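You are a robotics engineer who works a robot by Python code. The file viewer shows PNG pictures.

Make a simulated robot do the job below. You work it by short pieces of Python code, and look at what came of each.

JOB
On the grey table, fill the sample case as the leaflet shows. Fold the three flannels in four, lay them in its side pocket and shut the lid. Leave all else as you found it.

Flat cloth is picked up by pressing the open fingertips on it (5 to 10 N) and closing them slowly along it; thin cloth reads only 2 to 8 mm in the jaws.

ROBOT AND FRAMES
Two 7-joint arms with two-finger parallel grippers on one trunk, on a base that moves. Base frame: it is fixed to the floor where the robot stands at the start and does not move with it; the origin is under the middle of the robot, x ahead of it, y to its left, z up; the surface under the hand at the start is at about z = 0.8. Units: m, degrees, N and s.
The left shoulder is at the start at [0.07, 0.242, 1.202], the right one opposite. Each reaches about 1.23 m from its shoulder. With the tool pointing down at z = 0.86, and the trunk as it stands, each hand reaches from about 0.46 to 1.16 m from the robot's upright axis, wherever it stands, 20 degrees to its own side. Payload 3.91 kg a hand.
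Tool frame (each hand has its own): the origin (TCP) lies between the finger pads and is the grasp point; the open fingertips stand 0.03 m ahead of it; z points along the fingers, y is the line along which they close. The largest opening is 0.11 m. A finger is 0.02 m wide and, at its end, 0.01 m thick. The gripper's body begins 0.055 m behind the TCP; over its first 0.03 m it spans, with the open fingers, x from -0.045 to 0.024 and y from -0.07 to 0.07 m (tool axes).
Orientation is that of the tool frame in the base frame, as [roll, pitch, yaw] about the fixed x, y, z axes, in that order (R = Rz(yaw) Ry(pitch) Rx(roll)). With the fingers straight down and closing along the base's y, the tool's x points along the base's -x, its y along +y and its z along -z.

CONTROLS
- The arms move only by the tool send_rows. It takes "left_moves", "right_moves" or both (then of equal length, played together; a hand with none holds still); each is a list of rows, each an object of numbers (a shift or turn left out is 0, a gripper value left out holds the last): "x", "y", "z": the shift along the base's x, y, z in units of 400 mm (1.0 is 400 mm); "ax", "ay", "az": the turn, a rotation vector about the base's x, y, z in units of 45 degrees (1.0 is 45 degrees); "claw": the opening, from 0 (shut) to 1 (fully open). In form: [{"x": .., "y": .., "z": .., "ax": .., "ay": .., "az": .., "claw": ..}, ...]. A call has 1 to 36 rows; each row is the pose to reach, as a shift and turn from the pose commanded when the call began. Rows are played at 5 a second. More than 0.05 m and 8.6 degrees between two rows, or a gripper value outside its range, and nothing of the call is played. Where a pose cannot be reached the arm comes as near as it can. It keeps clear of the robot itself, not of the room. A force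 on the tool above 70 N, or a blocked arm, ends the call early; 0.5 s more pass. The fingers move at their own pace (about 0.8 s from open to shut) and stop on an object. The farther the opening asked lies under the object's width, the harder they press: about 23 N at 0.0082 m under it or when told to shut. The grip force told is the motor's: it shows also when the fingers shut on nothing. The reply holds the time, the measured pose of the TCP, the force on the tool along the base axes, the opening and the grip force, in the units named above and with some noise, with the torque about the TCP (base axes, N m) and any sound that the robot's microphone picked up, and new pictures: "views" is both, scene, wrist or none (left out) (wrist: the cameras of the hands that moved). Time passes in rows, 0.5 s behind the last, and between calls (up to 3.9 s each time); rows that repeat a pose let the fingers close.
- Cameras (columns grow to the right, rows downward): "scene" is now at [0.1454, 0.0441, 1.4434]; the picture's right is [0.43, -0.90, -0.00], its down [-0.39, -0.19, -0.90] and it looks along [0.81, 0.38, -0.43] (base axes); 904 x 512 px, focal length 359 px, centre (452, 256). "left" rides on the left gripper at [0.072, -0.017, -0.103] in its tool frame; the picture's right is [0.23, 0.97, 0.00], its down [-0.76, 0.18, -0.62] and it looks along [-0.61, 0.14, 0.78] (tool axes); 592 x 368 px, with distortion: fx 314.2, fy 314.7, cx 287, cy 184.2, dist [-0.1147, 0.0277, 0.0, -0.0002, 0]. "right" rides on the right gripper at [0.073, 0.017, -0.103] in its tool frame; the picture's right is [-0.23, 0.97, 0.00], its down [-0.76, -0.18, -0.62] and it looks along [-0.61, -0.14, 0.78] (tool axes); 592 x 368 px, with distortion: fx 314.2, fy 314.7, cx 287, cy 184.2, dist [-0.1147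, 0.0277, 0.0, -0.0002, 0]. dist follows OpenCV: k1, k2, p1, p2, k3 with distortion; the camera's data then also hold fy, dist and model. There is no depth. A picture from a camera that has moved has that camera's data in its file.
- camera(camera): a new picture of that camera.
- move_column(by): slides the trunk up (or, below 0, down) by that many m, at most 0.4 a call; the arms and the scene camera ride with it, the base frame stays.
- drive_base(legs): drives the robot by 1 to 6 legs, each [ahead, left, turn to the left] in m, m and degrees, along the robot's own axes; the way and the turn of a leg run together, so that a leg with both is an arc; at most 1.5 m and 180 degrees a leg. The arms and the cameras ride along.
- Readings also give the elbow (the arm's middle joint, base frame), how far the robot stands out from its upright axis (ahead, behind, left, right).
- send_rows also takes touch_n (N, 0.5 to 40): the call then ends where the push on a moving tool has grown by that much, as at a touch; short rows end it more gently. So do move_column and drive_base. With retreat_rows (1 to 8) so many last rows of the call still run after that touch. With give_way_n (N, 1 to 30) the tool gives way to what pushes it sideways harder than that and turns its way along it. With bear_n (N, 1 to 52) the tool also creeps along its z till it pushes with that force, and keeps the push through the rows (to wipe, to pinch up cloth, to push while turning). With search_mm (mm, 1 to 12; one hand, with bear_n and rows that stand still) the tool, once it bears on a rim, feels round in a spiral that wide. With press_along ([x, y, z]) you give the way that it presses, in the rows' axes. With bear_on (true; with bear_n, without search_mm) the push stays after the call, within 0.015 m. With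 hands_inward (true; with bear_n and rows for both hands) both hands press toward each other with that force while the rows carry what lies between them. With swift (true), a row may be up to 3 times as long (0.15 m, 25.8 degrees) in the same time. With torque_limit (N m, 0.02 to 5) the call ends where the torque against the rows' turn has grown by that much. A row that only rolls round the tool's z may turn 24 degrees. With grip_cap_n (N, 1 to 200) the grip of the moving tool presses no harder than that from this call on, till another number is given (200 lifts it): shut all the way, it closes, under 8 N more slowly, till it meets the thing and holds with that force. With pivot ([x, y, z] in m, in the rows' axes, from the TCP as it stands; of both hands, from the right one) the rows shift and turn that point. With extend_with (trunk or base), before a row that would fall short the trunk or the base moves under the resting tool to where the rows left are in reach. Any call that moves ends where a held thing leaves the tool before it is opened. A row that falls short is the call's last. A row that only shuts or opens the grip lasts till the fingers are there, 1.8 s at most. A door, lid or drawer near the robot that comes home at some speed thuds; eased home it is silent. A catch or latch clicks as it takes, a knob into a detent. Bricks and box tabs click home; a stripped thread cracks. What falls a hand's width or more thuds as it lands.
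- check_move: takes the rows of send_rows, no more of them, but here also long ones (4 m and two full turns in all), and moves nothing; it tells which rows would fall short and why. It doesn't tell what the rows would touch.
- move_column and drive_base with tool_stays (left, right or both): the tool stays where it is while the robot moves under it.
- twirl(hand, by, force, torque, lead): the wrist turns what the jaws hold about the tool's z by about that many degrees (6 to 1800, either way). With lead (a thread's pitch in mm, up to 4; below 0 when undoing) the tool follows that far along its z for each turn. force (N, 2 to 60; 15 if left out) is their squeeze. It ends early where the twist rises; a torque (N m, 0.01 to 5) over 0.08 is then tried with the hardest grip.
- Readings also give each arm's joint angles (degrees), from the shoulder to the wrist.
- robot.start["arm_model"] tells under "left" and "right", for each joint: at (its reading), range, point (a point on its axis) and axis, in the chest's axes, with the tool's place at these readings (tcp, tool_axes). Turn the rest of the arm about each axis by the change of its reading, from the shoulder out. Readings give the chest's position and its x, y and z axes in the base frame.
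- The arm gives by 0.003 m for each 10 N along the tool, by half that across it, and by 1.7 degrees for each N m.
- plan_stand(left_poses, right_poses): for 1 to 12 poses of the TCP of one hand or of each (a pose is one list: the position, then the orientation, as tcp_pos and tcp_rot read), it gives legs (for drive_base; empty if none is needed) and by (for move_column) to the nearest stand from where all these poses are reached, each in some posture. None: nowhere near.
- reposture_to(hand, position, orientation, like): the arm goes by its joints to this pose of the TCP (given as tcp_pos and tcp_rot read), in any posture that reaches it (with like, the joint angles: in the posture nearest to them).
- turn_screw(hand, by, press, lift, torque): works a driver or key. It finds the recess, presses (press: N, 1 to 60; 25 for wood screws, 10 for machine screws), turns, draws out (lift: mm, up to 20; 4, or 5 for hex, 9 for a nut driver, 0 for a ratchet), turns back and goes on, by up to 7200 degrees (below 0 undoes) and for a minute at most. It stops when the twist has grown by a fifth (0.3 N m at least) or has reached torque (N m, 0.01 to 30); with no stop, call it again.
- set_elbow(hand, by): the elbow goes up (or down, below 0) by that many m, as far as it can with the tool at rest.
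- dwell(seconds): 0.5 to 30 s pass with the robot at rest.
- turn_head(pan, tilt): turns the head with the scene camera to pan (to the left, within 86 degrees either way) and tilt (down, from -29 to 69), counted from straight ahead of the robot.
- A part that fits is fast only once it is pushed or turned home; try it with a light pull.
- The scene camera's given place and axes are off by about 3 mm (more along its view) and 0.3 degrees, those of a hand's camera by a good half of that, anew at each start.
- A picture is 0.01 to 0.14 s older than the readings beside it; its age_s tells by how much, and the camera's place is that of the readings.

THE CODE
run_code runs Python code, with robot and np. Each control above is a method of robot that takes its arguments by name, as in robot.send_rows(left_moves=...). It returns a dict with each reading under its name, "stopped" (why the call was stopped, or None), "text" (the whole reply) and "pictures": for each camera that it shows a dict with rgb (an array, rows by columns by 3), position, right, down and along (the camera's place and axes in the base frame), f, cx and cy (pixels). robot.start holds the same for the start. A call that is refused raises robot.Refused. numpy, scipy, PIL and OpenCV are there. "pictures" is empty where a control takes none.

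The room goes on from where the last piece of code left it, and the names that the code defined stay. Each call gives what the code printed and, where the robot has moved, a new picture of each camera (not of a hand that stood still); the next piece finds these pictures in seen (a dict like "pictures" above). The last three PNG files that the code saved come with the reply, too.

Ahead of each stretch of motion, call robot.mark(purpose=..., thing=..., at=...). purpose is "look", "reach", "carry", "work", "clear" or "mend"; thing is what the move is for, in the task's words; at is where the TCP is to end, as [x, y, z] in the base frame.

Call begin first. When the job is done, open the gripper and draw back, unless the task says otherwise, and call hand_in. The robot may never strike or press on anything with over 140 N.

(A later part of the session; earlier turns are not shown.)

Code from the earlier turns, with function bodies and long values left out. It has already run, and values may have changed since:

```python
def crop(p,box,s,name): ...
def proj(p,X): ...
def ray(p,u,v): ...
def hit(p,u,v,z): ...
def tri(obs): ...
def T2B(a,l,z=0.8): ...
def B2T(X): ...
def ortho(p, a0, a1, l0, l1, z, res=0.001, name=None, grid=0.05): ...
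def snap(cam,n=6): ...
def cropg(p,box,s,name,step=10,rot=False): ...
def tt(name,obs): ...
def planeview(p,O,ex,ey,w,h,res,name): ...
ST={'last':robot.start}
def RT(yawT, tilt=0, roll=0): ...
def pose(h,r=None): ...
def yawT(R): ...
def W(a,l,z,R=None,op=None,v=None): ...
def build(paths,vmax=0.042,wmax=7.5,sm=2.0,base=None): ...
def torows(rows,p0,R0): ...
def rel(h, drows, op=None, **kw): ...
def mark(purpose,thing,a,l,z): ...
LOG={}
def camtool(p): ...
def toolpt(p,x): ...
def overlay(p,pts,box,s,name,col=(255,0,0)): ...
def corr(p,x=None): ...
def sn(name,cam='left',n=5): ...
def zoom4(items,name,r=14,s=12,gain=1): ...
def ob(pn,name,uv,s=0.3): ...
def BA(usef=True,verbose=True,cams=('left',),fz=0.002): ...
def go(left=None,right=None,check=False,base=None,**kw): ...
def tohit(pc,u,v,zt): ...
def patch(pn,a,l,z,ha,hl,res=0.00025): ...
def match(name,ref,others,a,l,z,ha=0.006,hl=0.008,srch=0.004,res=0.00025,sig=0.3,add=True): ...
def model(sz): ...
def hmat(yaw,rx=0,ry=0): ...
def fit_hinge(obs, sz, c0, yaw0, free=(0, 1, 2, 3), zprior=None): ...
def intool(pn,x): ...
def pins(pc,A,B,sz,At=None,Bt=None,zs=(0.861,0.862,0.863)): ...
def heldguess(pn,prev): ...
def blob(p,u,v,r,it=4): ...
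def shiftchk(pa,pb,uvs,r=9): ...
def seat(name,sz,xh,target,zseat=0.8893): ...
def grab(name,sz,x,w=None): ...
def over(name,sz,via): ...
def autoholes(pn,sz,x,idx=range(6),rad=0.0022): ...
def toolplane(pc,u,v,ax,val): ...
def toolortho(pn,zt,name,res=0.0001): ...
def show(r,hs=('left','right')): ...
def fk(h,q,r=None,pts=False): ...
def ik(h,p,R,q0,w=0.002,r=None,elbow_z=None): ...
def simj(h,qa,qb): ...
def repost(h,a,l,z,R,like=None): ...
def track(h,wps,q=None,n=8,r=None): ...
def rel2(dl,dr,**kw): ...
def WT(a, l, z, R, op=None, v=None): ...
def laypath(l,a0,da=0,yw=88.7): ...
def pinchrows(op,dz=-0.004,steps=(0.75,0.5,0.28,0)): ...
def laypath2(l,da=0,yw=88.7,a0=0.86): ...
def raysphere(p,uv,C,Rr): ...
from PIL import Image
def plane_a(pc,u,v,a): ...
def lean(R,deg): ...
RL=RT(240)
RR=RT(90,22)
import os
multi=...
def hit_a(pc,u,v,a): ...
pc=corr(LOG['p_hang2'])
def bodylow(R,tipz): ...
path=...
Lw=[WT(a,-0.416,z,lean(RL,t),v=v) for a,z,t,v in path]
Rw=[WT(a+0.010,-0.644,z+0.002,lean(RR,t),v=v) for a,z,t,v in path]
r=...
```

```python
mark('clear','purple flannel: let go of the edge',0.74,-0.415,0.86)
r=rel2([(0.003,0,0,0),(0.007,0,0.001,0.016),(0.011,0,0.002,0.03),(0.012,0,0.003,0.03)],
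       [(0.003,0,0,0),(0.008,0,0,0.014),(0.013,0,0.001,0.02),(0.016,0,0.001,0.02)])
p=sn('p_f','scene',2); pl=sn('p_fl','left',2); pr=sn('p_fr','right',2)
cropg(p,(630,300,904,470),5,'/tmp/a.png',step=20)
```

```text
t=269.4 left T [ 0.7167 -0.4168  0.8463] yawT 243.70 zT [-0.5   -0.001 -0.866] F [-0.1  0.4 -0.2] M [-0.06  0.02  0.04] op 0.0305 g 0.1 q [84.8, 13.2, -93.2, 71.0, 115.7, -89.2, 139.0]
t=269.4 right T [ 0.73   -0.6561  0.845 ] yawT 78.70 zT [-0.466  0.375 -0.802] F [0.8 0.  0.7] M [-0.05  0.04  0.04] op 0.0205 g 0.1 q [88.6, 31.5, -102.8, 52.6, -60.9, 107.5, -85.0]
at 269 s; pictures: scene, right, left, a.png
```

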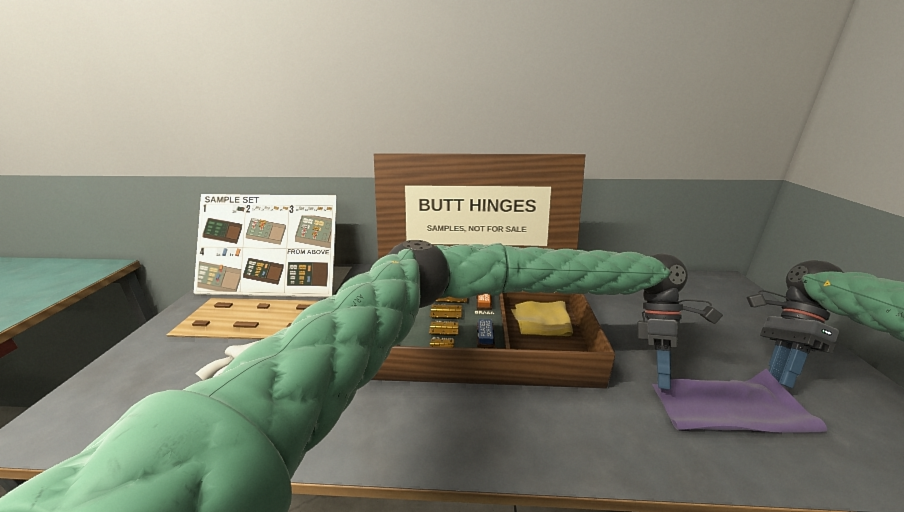

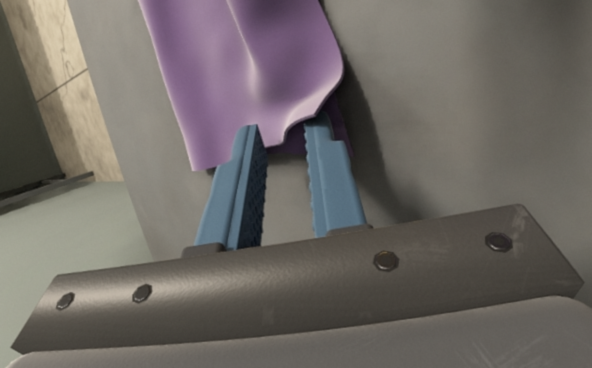

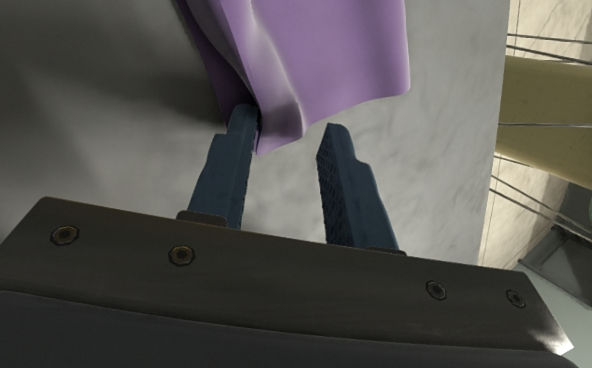

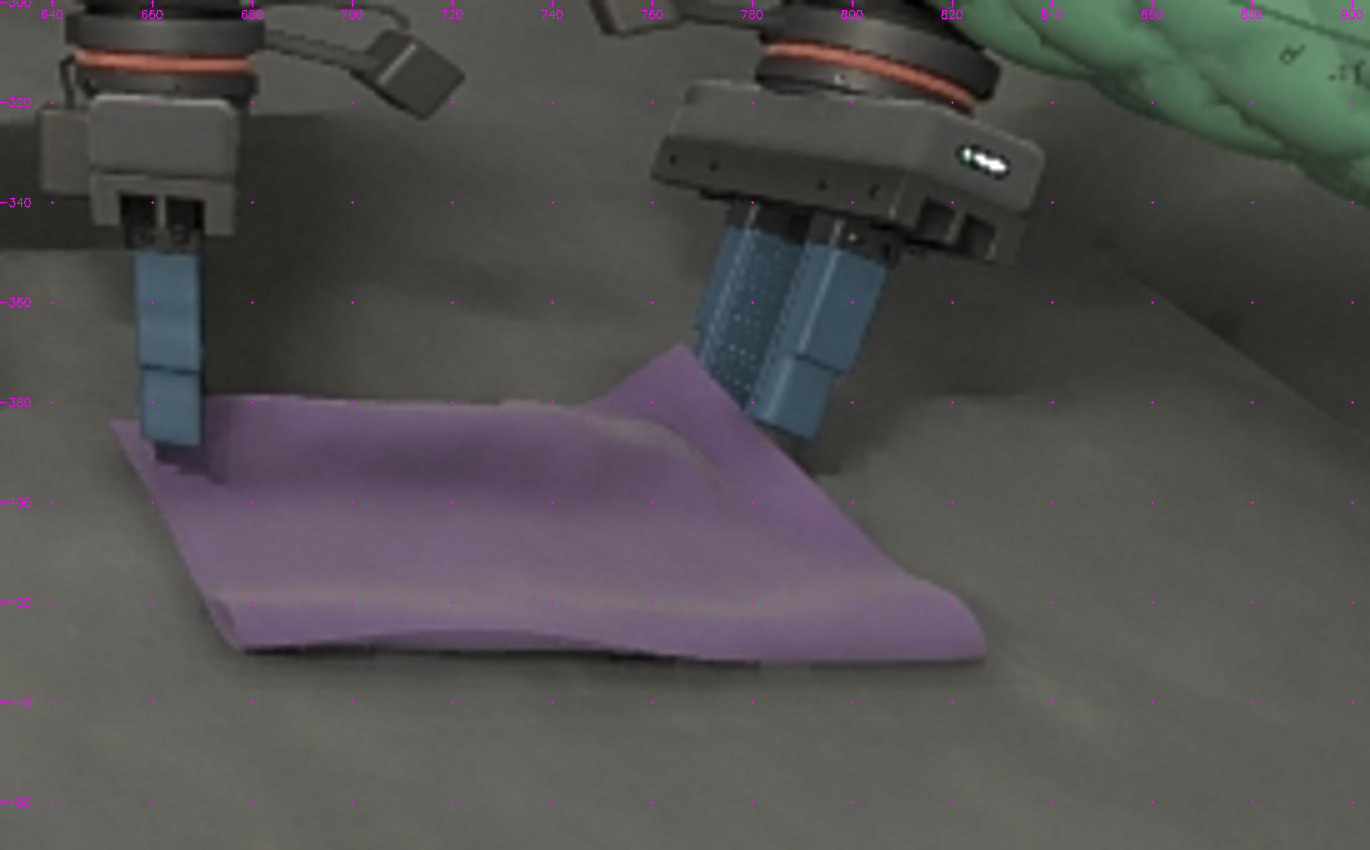

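```python
mark('reach','purple flannel: the middle of the folded piece',0.67,-0.53,0.93)
Lw=[WT(0.735,-0.417,0.828,lean(RL,28),0.03,v=0.016),WT(0.765,-0.42,0.87,lean(RT(235),20),0.03,v=0.025),W(0.73,-0.46,0.96,lean(RT(208),8),0.05,v=0.035),W(0.675,-0.525,0.945,RT(181),0.06,v=0.03)]
Rw=[WT(0.75,-0.646,0.83,lean(RR,27),0.02,v=0.016),WT(0.775,-0.66,0.89,lean(RT(90,18),16),0.02,v=0.025),W(0.68,-0.70,1.02,lean(RT(90,8),5),0.04,v=0.04),W(0.55,-0.71,1.05,RT(90),0.06,v=0.04)]
r=go(left=Lw,right=Rw,check=True)
if 'every row is in reach' in r['text']:
    r=go(left=Lw,right=Rw)
    p=sn('p_h','scene',3); pl=sn('p_hl','left',3)
    cropg(p,(630,300,904,470),5,'/tmp/a.png',step=20)
    multi((p,pl),0.55,0.80,-0.75,-0.33,0.803,0.0005,'/tmp/b.png')
```

```text
15 rows every row is in reach
t=273.5 left T [ 0.6754 -0.5249  0.9449] yawT 181.10 zT [-0.     0.002 -1.   ] F [ 0.2 -0.2  0. ] M [0.01 0.03 0.01] op 0.0605 g 0.1 q [95.4, 3.2, -95.6, 73.9, 96.3, -86.1, 93.9]
t=273.5 right T [ 0.5495 -0.7097  1.0501] yawT 89.90 zT [-0.002  0.    -1.   ] F [0.2 0.1 0.4] M [-0.01  0.04  0.01] op 0.0585 g 0.0 q [110.4, 61.8, -103.4, 98.7, -80.5, 93.0, -76.5]
at 273 s; pictures: scene, right, left, a.png, b.png
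```

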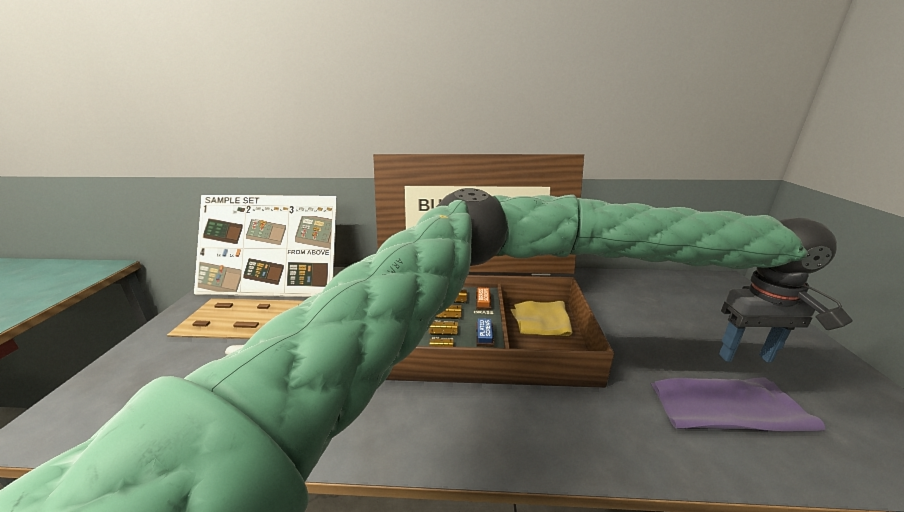

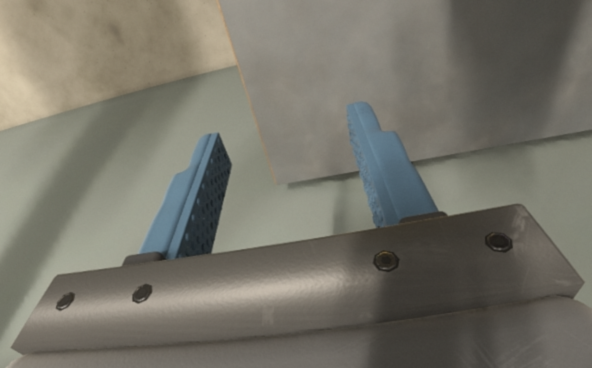

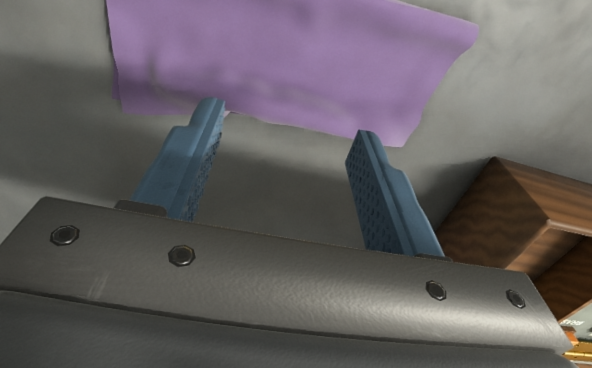

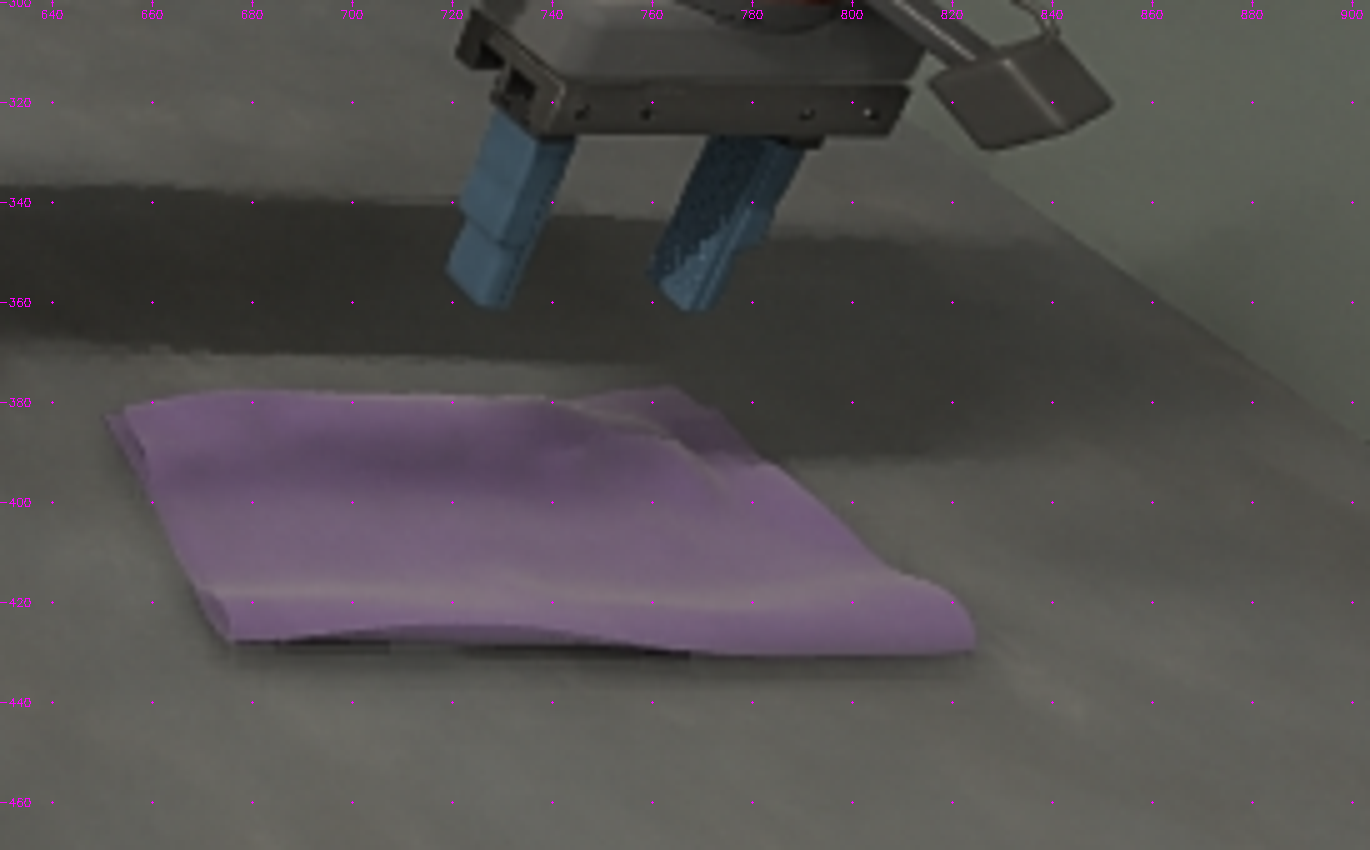

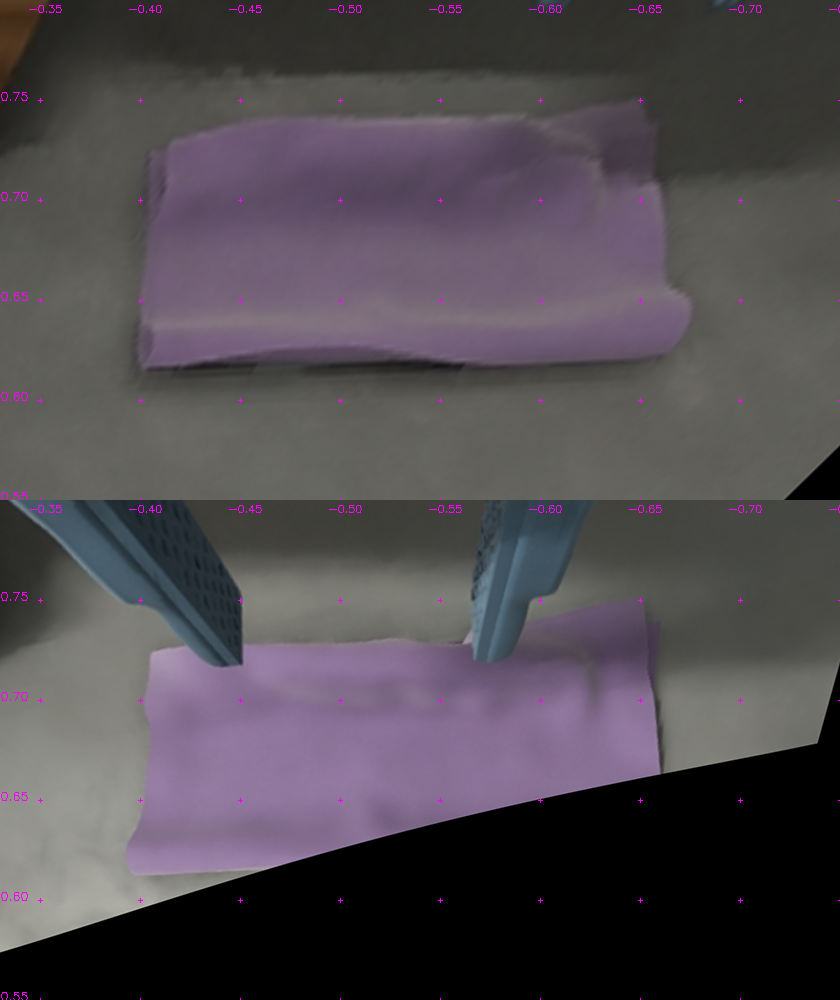

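```python
mark('reach','purple flannel: pinch the middle',0.673,-0.526,0.835)
r=go(left=[W(0.673,-0.526,0.87,RT(181),0.06,v=0.035),W(0.673,-0.526,0.839,RT(181),0.06,v=0.012)])
r=rel2(pinchrows(0.06,-0.004),None,bear_n=9)
mark('work','purple flannel: lift it by the middle so that it folds in four',0.673,-0.526,1.0)
if 0.002<ST['last']['left_opening']<0.012:
    r=go(left=[W(0.673,-0.526,0.87,RT(181),v=0.015),W(0.673,-0.526,1.0,RT(181),v=0.022)],hold=1)
p=sn('p_q','scene',2); pl=sn('p_ql','left',2)
cropg(p,(660,240,880,450),5,'/tmp/a.png',step=20)
```

```text
t=275.3 left T [ 0.6723 -0.5252  0.8396] yawT 181.10 zT [-0.     0.002 -1.   ] F [0.  0.1 0.5] M [-0.02  0.02  0.01] op 0.0605 g 0.2 q [89.5, 2.5, -98.9, 73.1, 91.7, -81.0, 94.2]
t=283.2 left T [ 0.6725 -0.526   0.8319] yawT 180.70 zT [ 0.004 -0.005 -1.   ] F [ 1.5 -0.9  9.4] M [-0.05  0.05  0.01] op 0.008 g 3.9 q [88.7, 2.5, -98.7, 73.0, 90.7, -80.6, 93.8]
t=285.8 left T [ 0.6731 -0.526   0.9962] yawT 181.00 zT [ 0.002  0.    -1.   ] F [ 0.4 -0.3 -0.1] M [0.   0.06 0.02] op 0.0037 g 22.4 q [97.3, 3.1, -92.5, 73.6, 97.0, -89.6, 93.9]
at 286 s; pictures: scene, left, a.png
```

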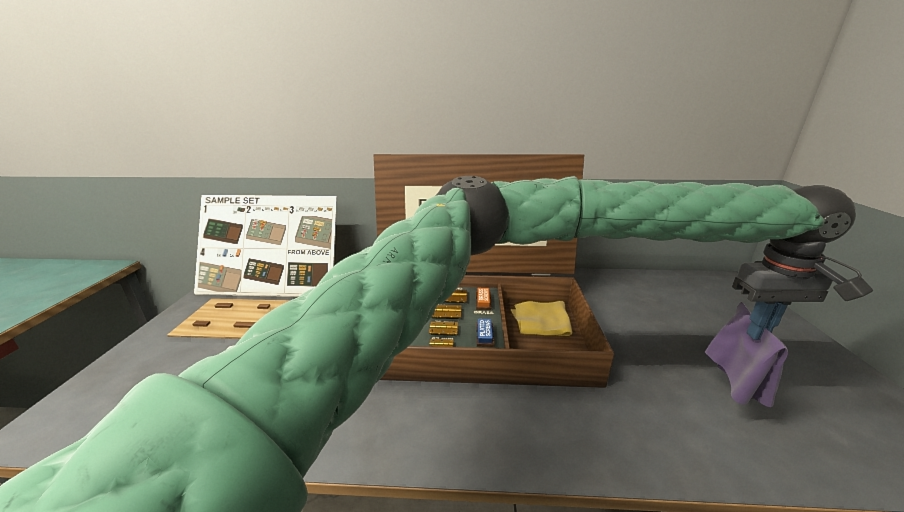

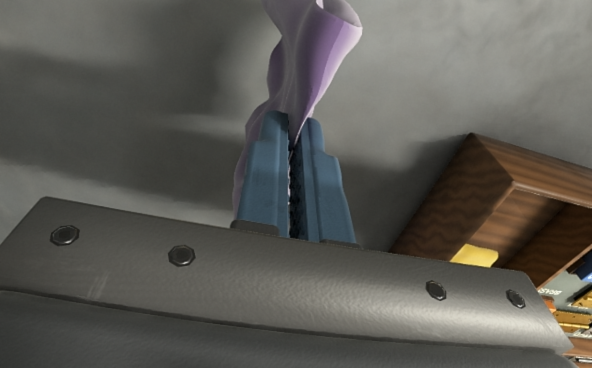

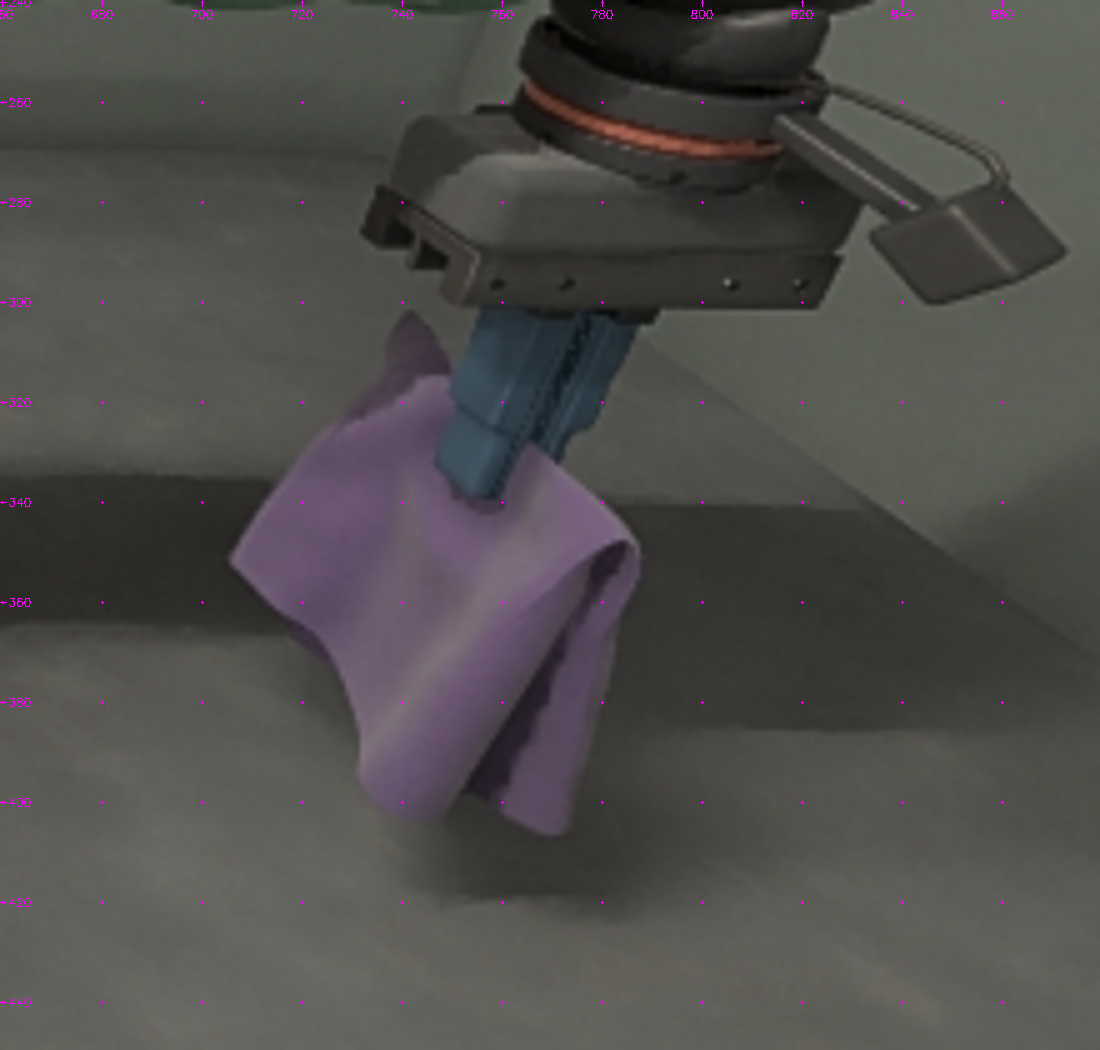

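```python
def hit_l(pc,u,v,l):
    o=B2T(np.array(pc['position'])); d=B2T(np.array(pc['position'])+ray(pc,u,v))-o
    return o+d*(l-o[1])/d[1]
pc=corr(LOG['p_q'])
for uv,l in [((785,348),-0.52),((705,351),-0.515),((742,403),-0.505),((770,406),-0.535),((741,302),-0.53),((745,315),-0.525),((765,328),-0.526)]:
    print(uv,np.round(hit_l(pc,*uv,l),3))
print(np.round(B2T(tri([(pc,785,348),(corr(LOG['p_ql']),335,5)])[0] if isinstance(tri([(pc,785,348),(corr(LOG['p_ql']),335,5)]),tuple) else tri([(pc,785,348),(corr(LOG['p_ql']),335,5)])),3))
print([k for k in LOG.keys()][-60:])
cropg(LOG['p_ql'],(200,0,400,240),4,'/tmp/a.png',step=20)
```

```text
(785, 348) [ 0.616 -0.52   0.989]
(705, 351) [ 0.756 -0.515  0.863]
(742, 403) [ 0.626 -0.505  0.859]
(770, 406) [ 0.609 -0.535  0.872]
(741, 302) [ 0.736 -0.53   0.996]
(745, 315) [ 0.711 -0.525  0.984]
(765, 328) [ 0.666 -0.526  0.989]
[ 0.617 -0.524  0.986]
['y_l3', 'y_r3', 'y_s3', 'y_l4', 'y_r4', 'y_s4', 'y_l5', 'y_s5', 'y_l6', 'y_s6', 'y_l7', 'y_s7', 'y_l8', 'y_s8', 'y_l9', 'y_s9', 'y_l10', 'y_s10', 'p_l0', 'p_r0', 'p_s0', 'p_l1', 'p_r1', 'p_s1', 'p_l3', 'p_r3', 'p_s3', 'p_l4', 'p_r4', 'p_s4', 'p_l5', 'p_s5', 'p_l6', 'p_l7', 'p_l8', 'p_s8', 'p_l9', 'p_s9', 'p_r10', 'p_s10', 'p_l10', 'p_r11', 'p_s11', 'p_r12', 'p_s12', 'p_r13', 'p_l13', 'p_s13', 'p_hang', 'p_hang2', 'p_dr', 'p_drl', 'p_drr', 'p_f', 'p_fl', 'p_fr', 'p_h', 'p_hl', 'p_q', 'p_ql']
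at 286 s; pictures: a.png
```

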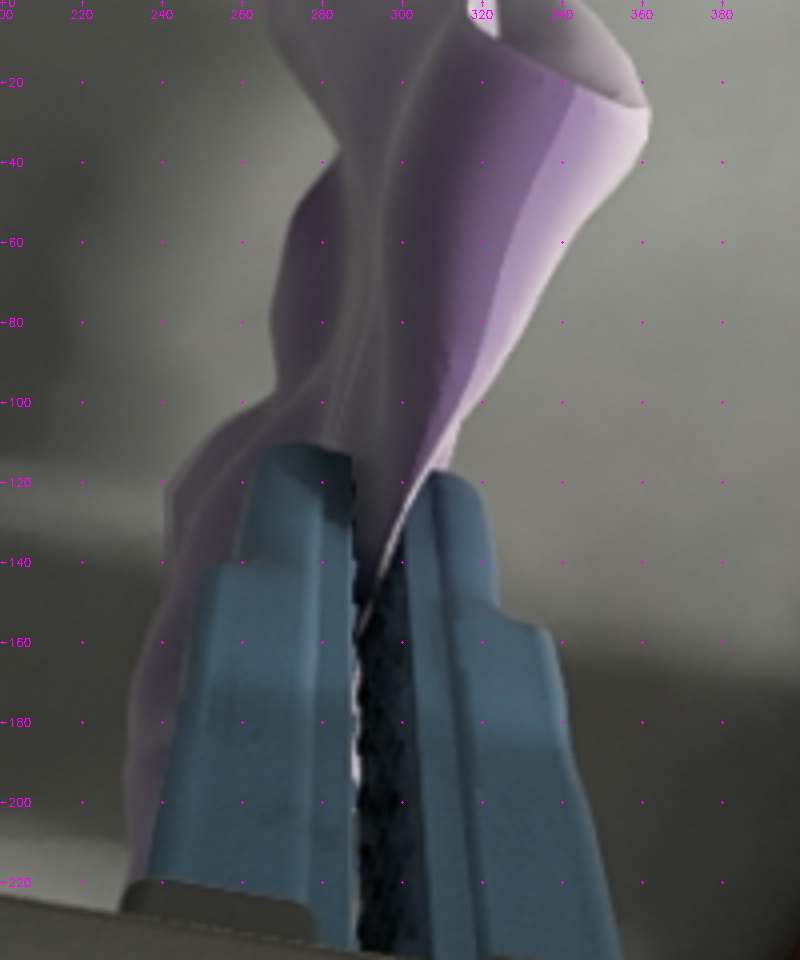

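```python
aP=0.795; yw=179.7
mark('carry','purple flannel into the side pocket',aP,-0.255,0.859)
Lw=[WT(0.70,-0.46,1.025,RT(yw),v=0.03),WT(0.765,-0.30,1.035,RT(yw),v=0.035),WT(aP,-0.17,1.015,RT(yw),v=0.025),WT(aP,-0.133,0.985,RT(yw),v=0.015)]
r=go(left=Lw,check=True)
if 'every row is in reach' in r['text']:
    r=go(left=Lw,hold=2)
p=sn('p_c','scene',2); pl=sn('p_cl','left',2)
cropg(p,(440,220,640,400),6,'/tmp/a.png',step=20)
```

```text
19 rows every row is in reach
t=290.6 left T [ 0.795  -0.1328  1.0149] yawT 179.60 zT [-0.005  0.    -1.   ] F [ 0.1 -0.4  0.2] M [0.04 0.02 0.03] op 0.0037 g 22.5 q [98.7, 43.7, -92.0, 102.1, 96.8, -92.2, 80.5]
at 291 s; pictures: scene, left, a.png
```

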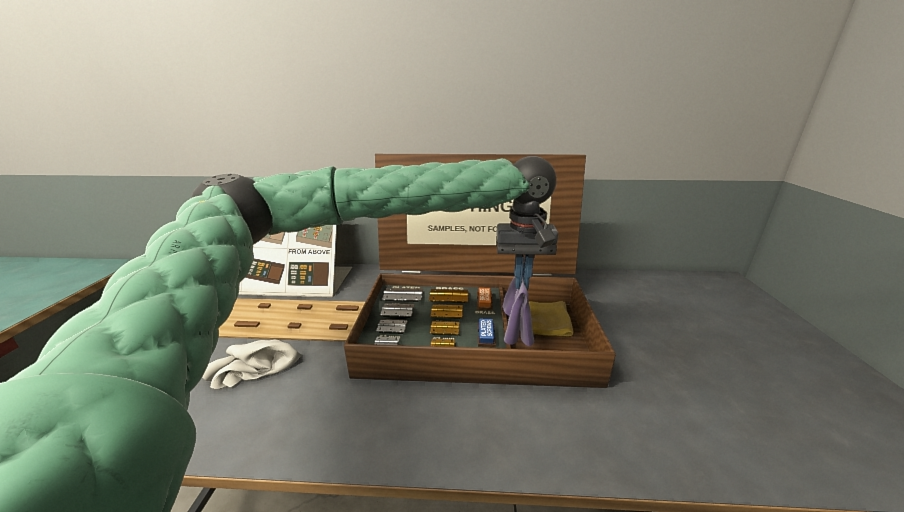

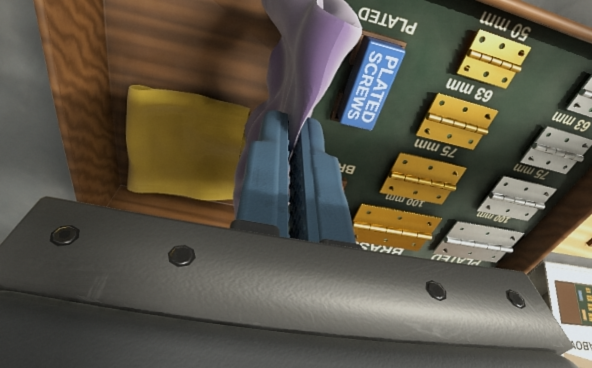

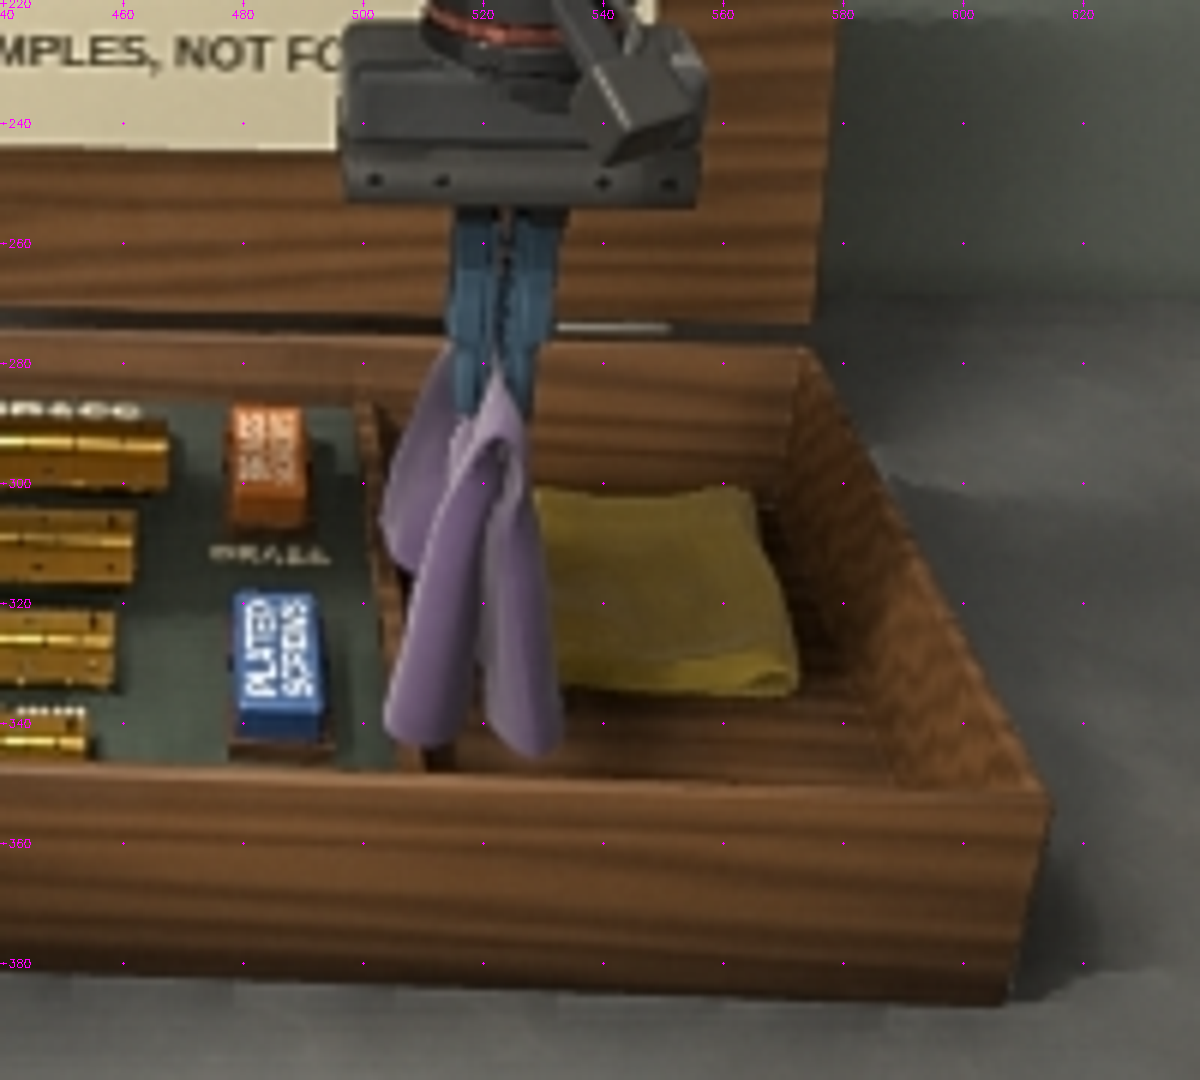

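```python
sn('w_s0','scene',5)
Lw=[WT(aP,-0.147,0.955,RT(yw,0,-2),v=0.018),WT(aP,-0.153,0.922,RT(yw,0,-4),v=0.018),WT(aP,-0.197,0.88,RT(yw,0,-9),v=0.018),WT(aP,-0.247,0.838,RT(yw,0,-10),v=0.016),WT(aP,-0.262,0.829,RT(yw,0,-10),v=0.008)]
r=go(left=Lw)
p=sn('p_d','scene',2); pl=sn('p_dl','left',2)
cropg(p,(440,220,640,400),6,'/tmp/a.png',step=20)
```

```text
t=294.9 left T [ 0.7948 -0.2672  0.8582] yawT 179.90 zT [ 0.005  0.177 -0.984] F [-0.2 -0.   0.4] M [-0.01 -0.01  0.01] op 0.0037 g 22.5 q [91.4, 26.0, -99.5, 88.1, 89.8, -90.8, 84.4]
at 295 s; pictures: scene, left, a.png
```

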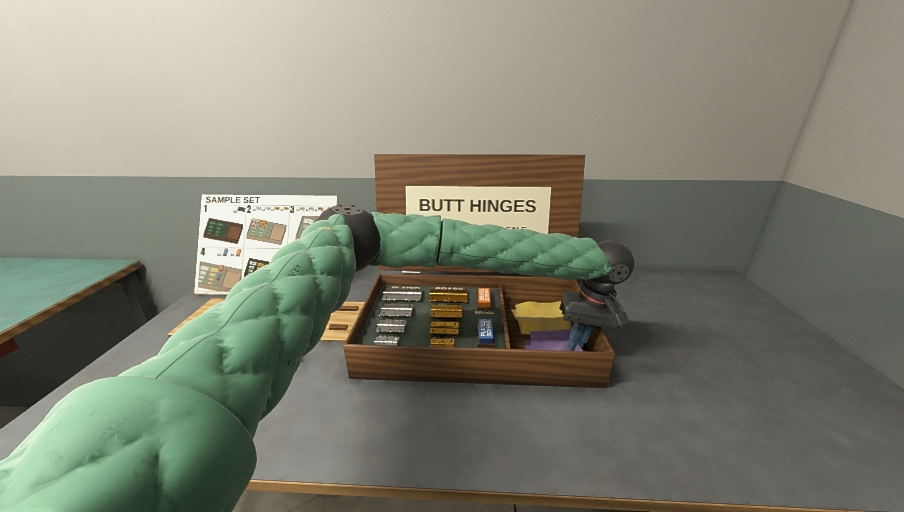

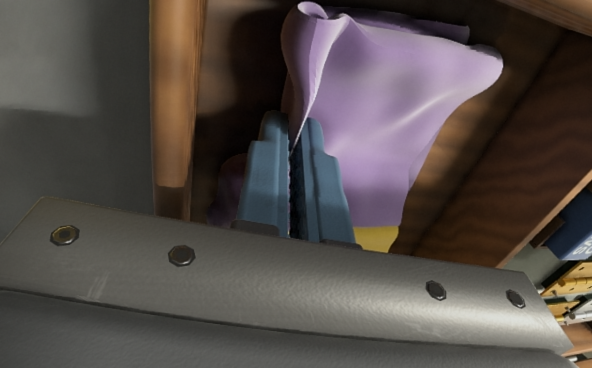

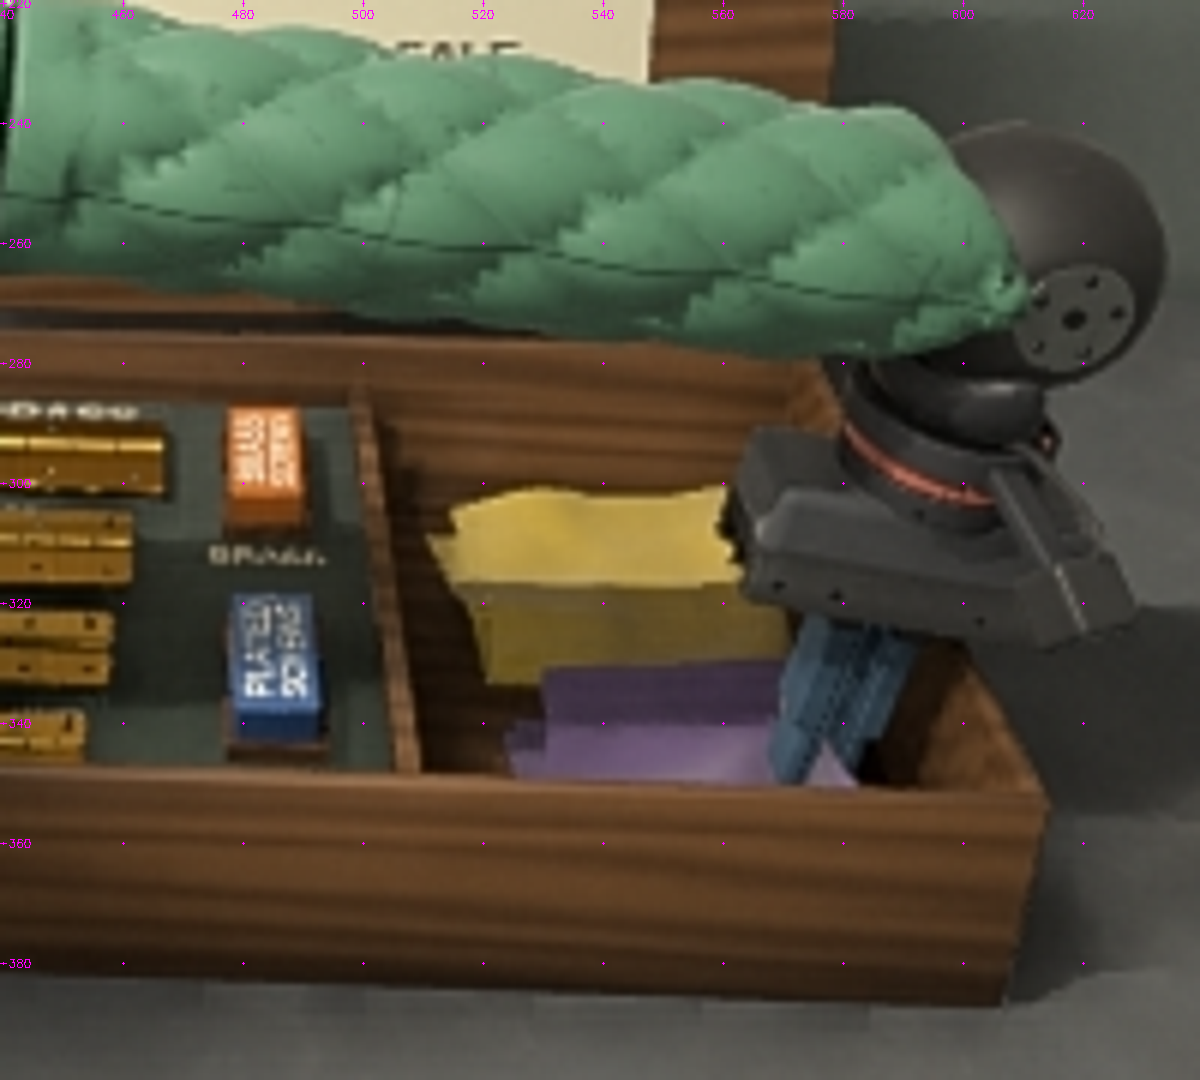

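```python
mark('clear','purple flannel: let go',0.79,-0.24,0.99)
r=rel('left',[(0,0.001,0,0.022),(0,0.001,0.001,0.022)])
r=go(left=[WT(aP,-0.266,0.858,RT(yw,0,-9),0.022,v=0.012),WT(aP,-0.262,0.90,RT(yw,0,-5),0.022,v=0.02),W(0.79,-0.22,1.0,RT(yw),0.05,v=0.035)])
p=sn('p_e','scene',3); pl=sn('p_el','left',3)
cropg(p,(440,220,640,400),6,'/tmp/a.png',step=20)
multi((pl,),0.68,1.05,-0.34,-0.08,0.815,0.0004,'/tmp/b.png')
```

```text
t=296.2 left T [ 0.7951 -0.2661  0.8598] yawT 179.90 zT [-0.003  0.177 -0.984] F [0.4 0.3 0.5] M [-0.05  0.06  0.02] op 0.0217 g 0.0 q [91.4, 26.1, -99.3, 87.9, 90.3, -91.1, 84.1]
t=298.6 left T [ 0.7901 -0.2197  0.9997] yawT 179.80 zT [-0.    -0.002 -1.   ] F [ 0.2 -0.2  0.3] M [0.02 0.02 0.01] op 0.0498 g 0.1 q [97.5, 35.0, -92.4, 96.5, 95.8, -90.8, 83.7]
at 299 s; pictures: scene, left, a.png, b.png
```

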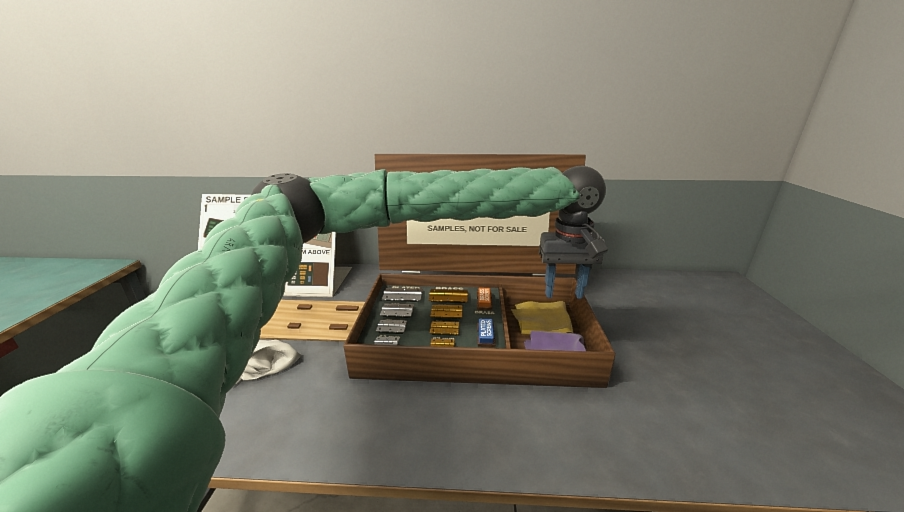

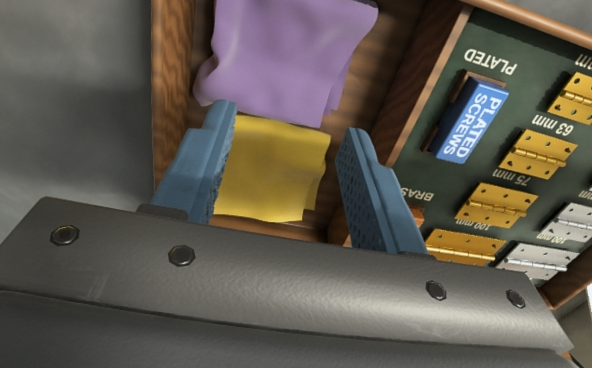

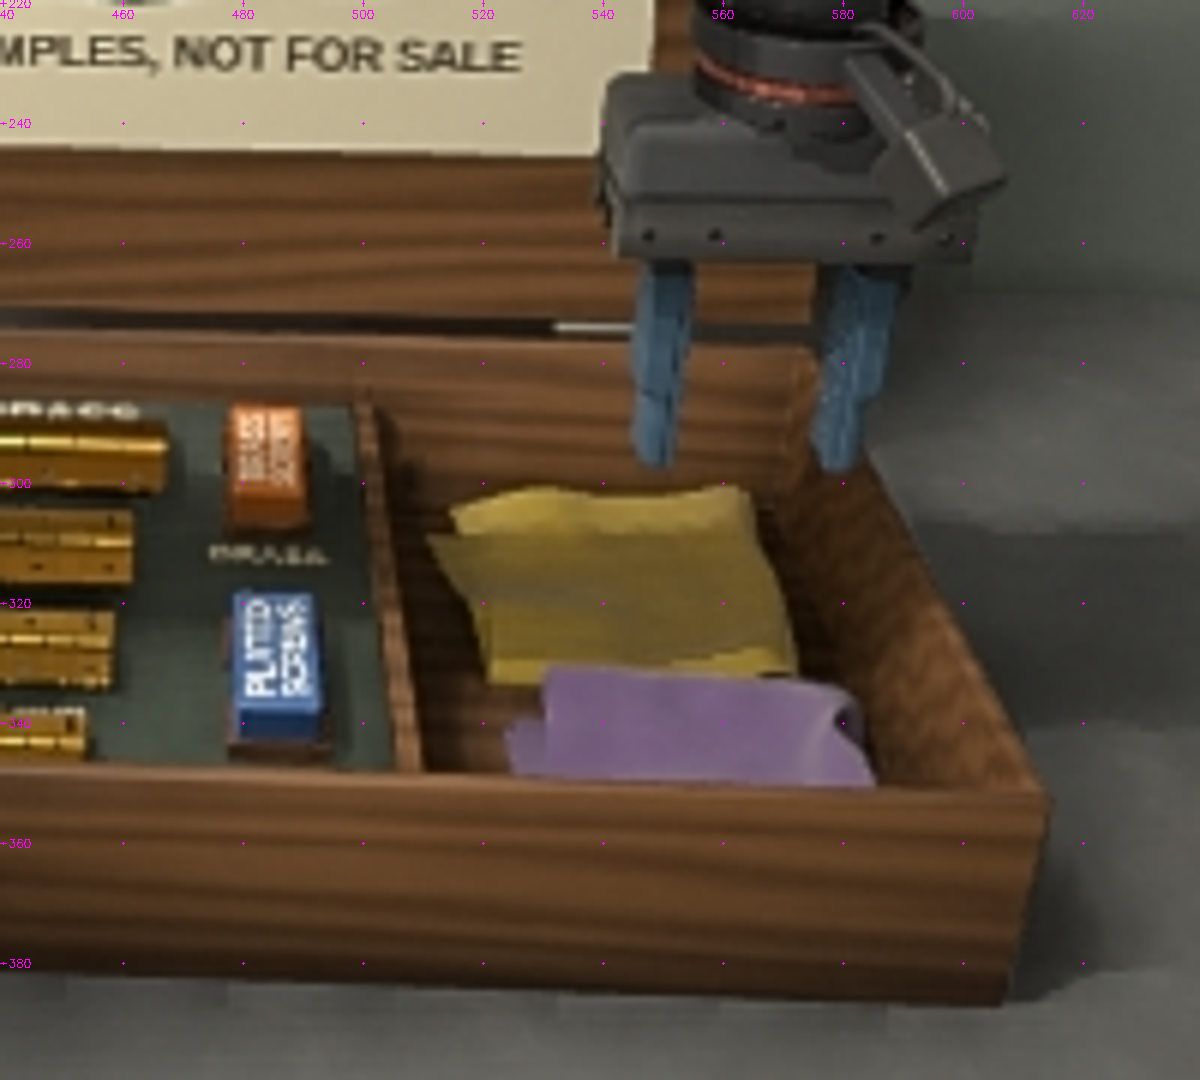

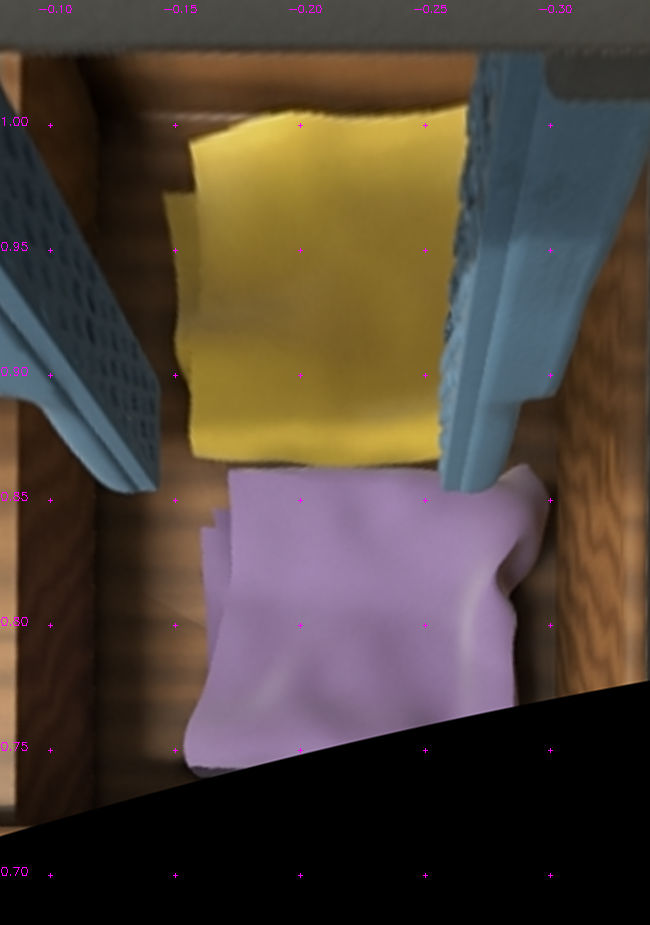

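```python
cropg(LOG['w_s0'],(190,325,320,400),10,'/tmp/a.png',step=10)
print([k for k in LOG.keys()][:-60])
```

```text
['p100_hover', 'L0', 'S0', 'R0', 'p100_low', 'p100_grip', 'p100_pre', 'p100_pre2', 'p100_set', 'b100_hover', 'b75_low', 'b75_grip', 'b75_pre', 'b75_pre2', 'b75_set', 'b100_low', 'b100_grip', 'b100_pre2', 'b100_set', 'p75_low', 'p75_grip', 'p75_pre2', 'p75_set', 'p63_hover', 'p63_low', 'p63_grip', 'p63_pre2', 'p63_set', 'b63_low', 'b63_grip', 'b63_pre2', 'b63_set', 'b50_hover', 'b50_low', 'b50_grip', 'b50_pre2', 'b50_set', 'p50_hover', 'p50_low', 'p50_grip', 'p50_lift', 'p50_pre2', 'p50_set', 'ob_low', 'ob_grip', 'ob_pre', 'ob_pre2', 'ob_set', 'bb_hover', 'bb_grip', 'bb_pre2', 'bb_set', 'R1', 'S1', 'y_l0', 'y_r0', 'y_s0', 'y_l1', 'y_r1', 'y_s1', 'y_r2', 'y_l3', 'y_r3', 'y_s3', 'y_l4', 'y_r4', 'y_s4', 'y_l5']
at 299 s; pictures: a.png
```

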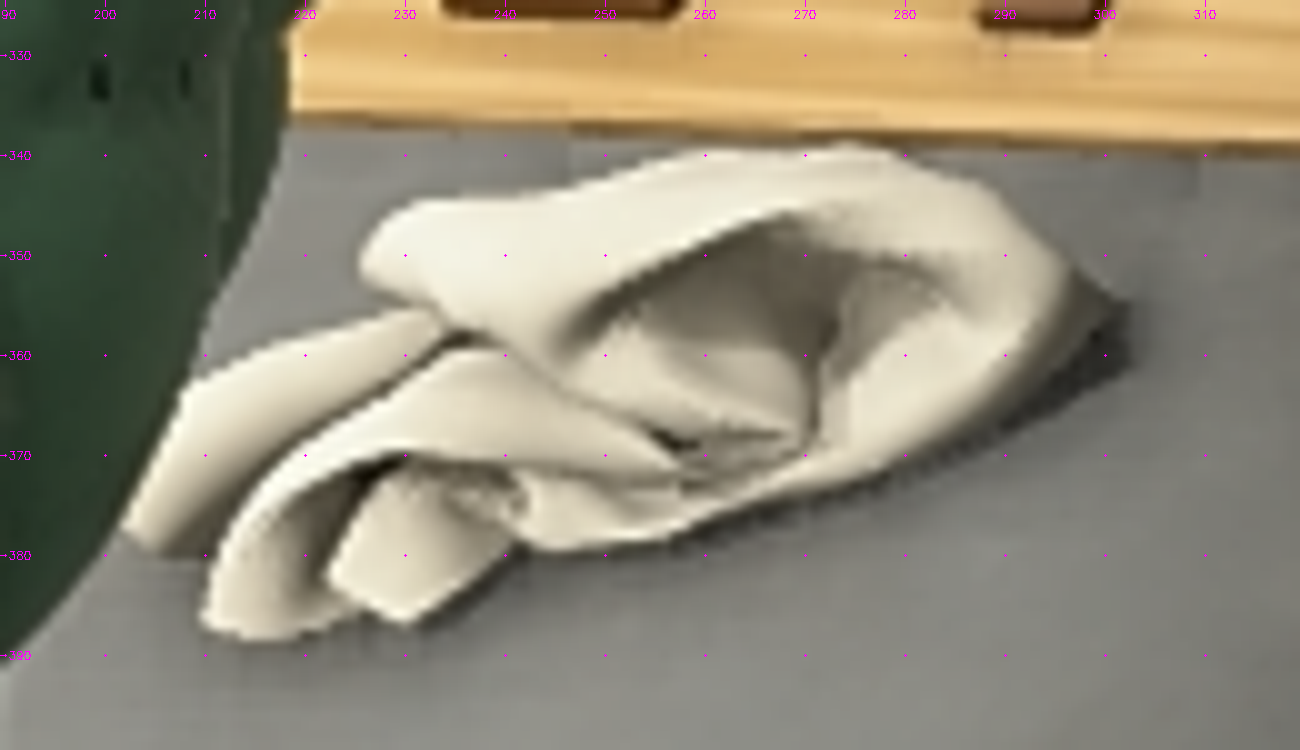

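```python
mark('reach','white flannel: a corner',0.68,0.45,0.97)
Lw=[W(0.72,0.1,1.02,RT(180),0.09,v=0.045),W(0.68,0.45,0.97,RT(180),0.10,v=0.04)]
r=go(left=Lw,check=True)
if 'every row is in reach' in r['text']:
    r=go(left=Lw)
    p=sn('w_s1','scene',3); pl=sn('w_l1','left',5)
    cropg(pl,(130,0,460,220),4,'/tmp/a.png',step=20)
    multi((pl,),0.60,0.86,0.32,0.60,0.815,0.00028,'/tmp/b.png')
```

```text
19 rows every row is in reach
t=303.4 left T [0.6801 0.4502 0.9695] yawT 179.80 zT [-0.003  0.002 -1.   ] F [ 0.4 -0.2  0.2] M [0.01 0.05 0.01] op 0.0998 g 0.1 q [98.1, 105.5, -91.7, 121.1, 91.2, -96.2, 38.0]
at 303 s; pictures: scene, left, a.png, b.png
```

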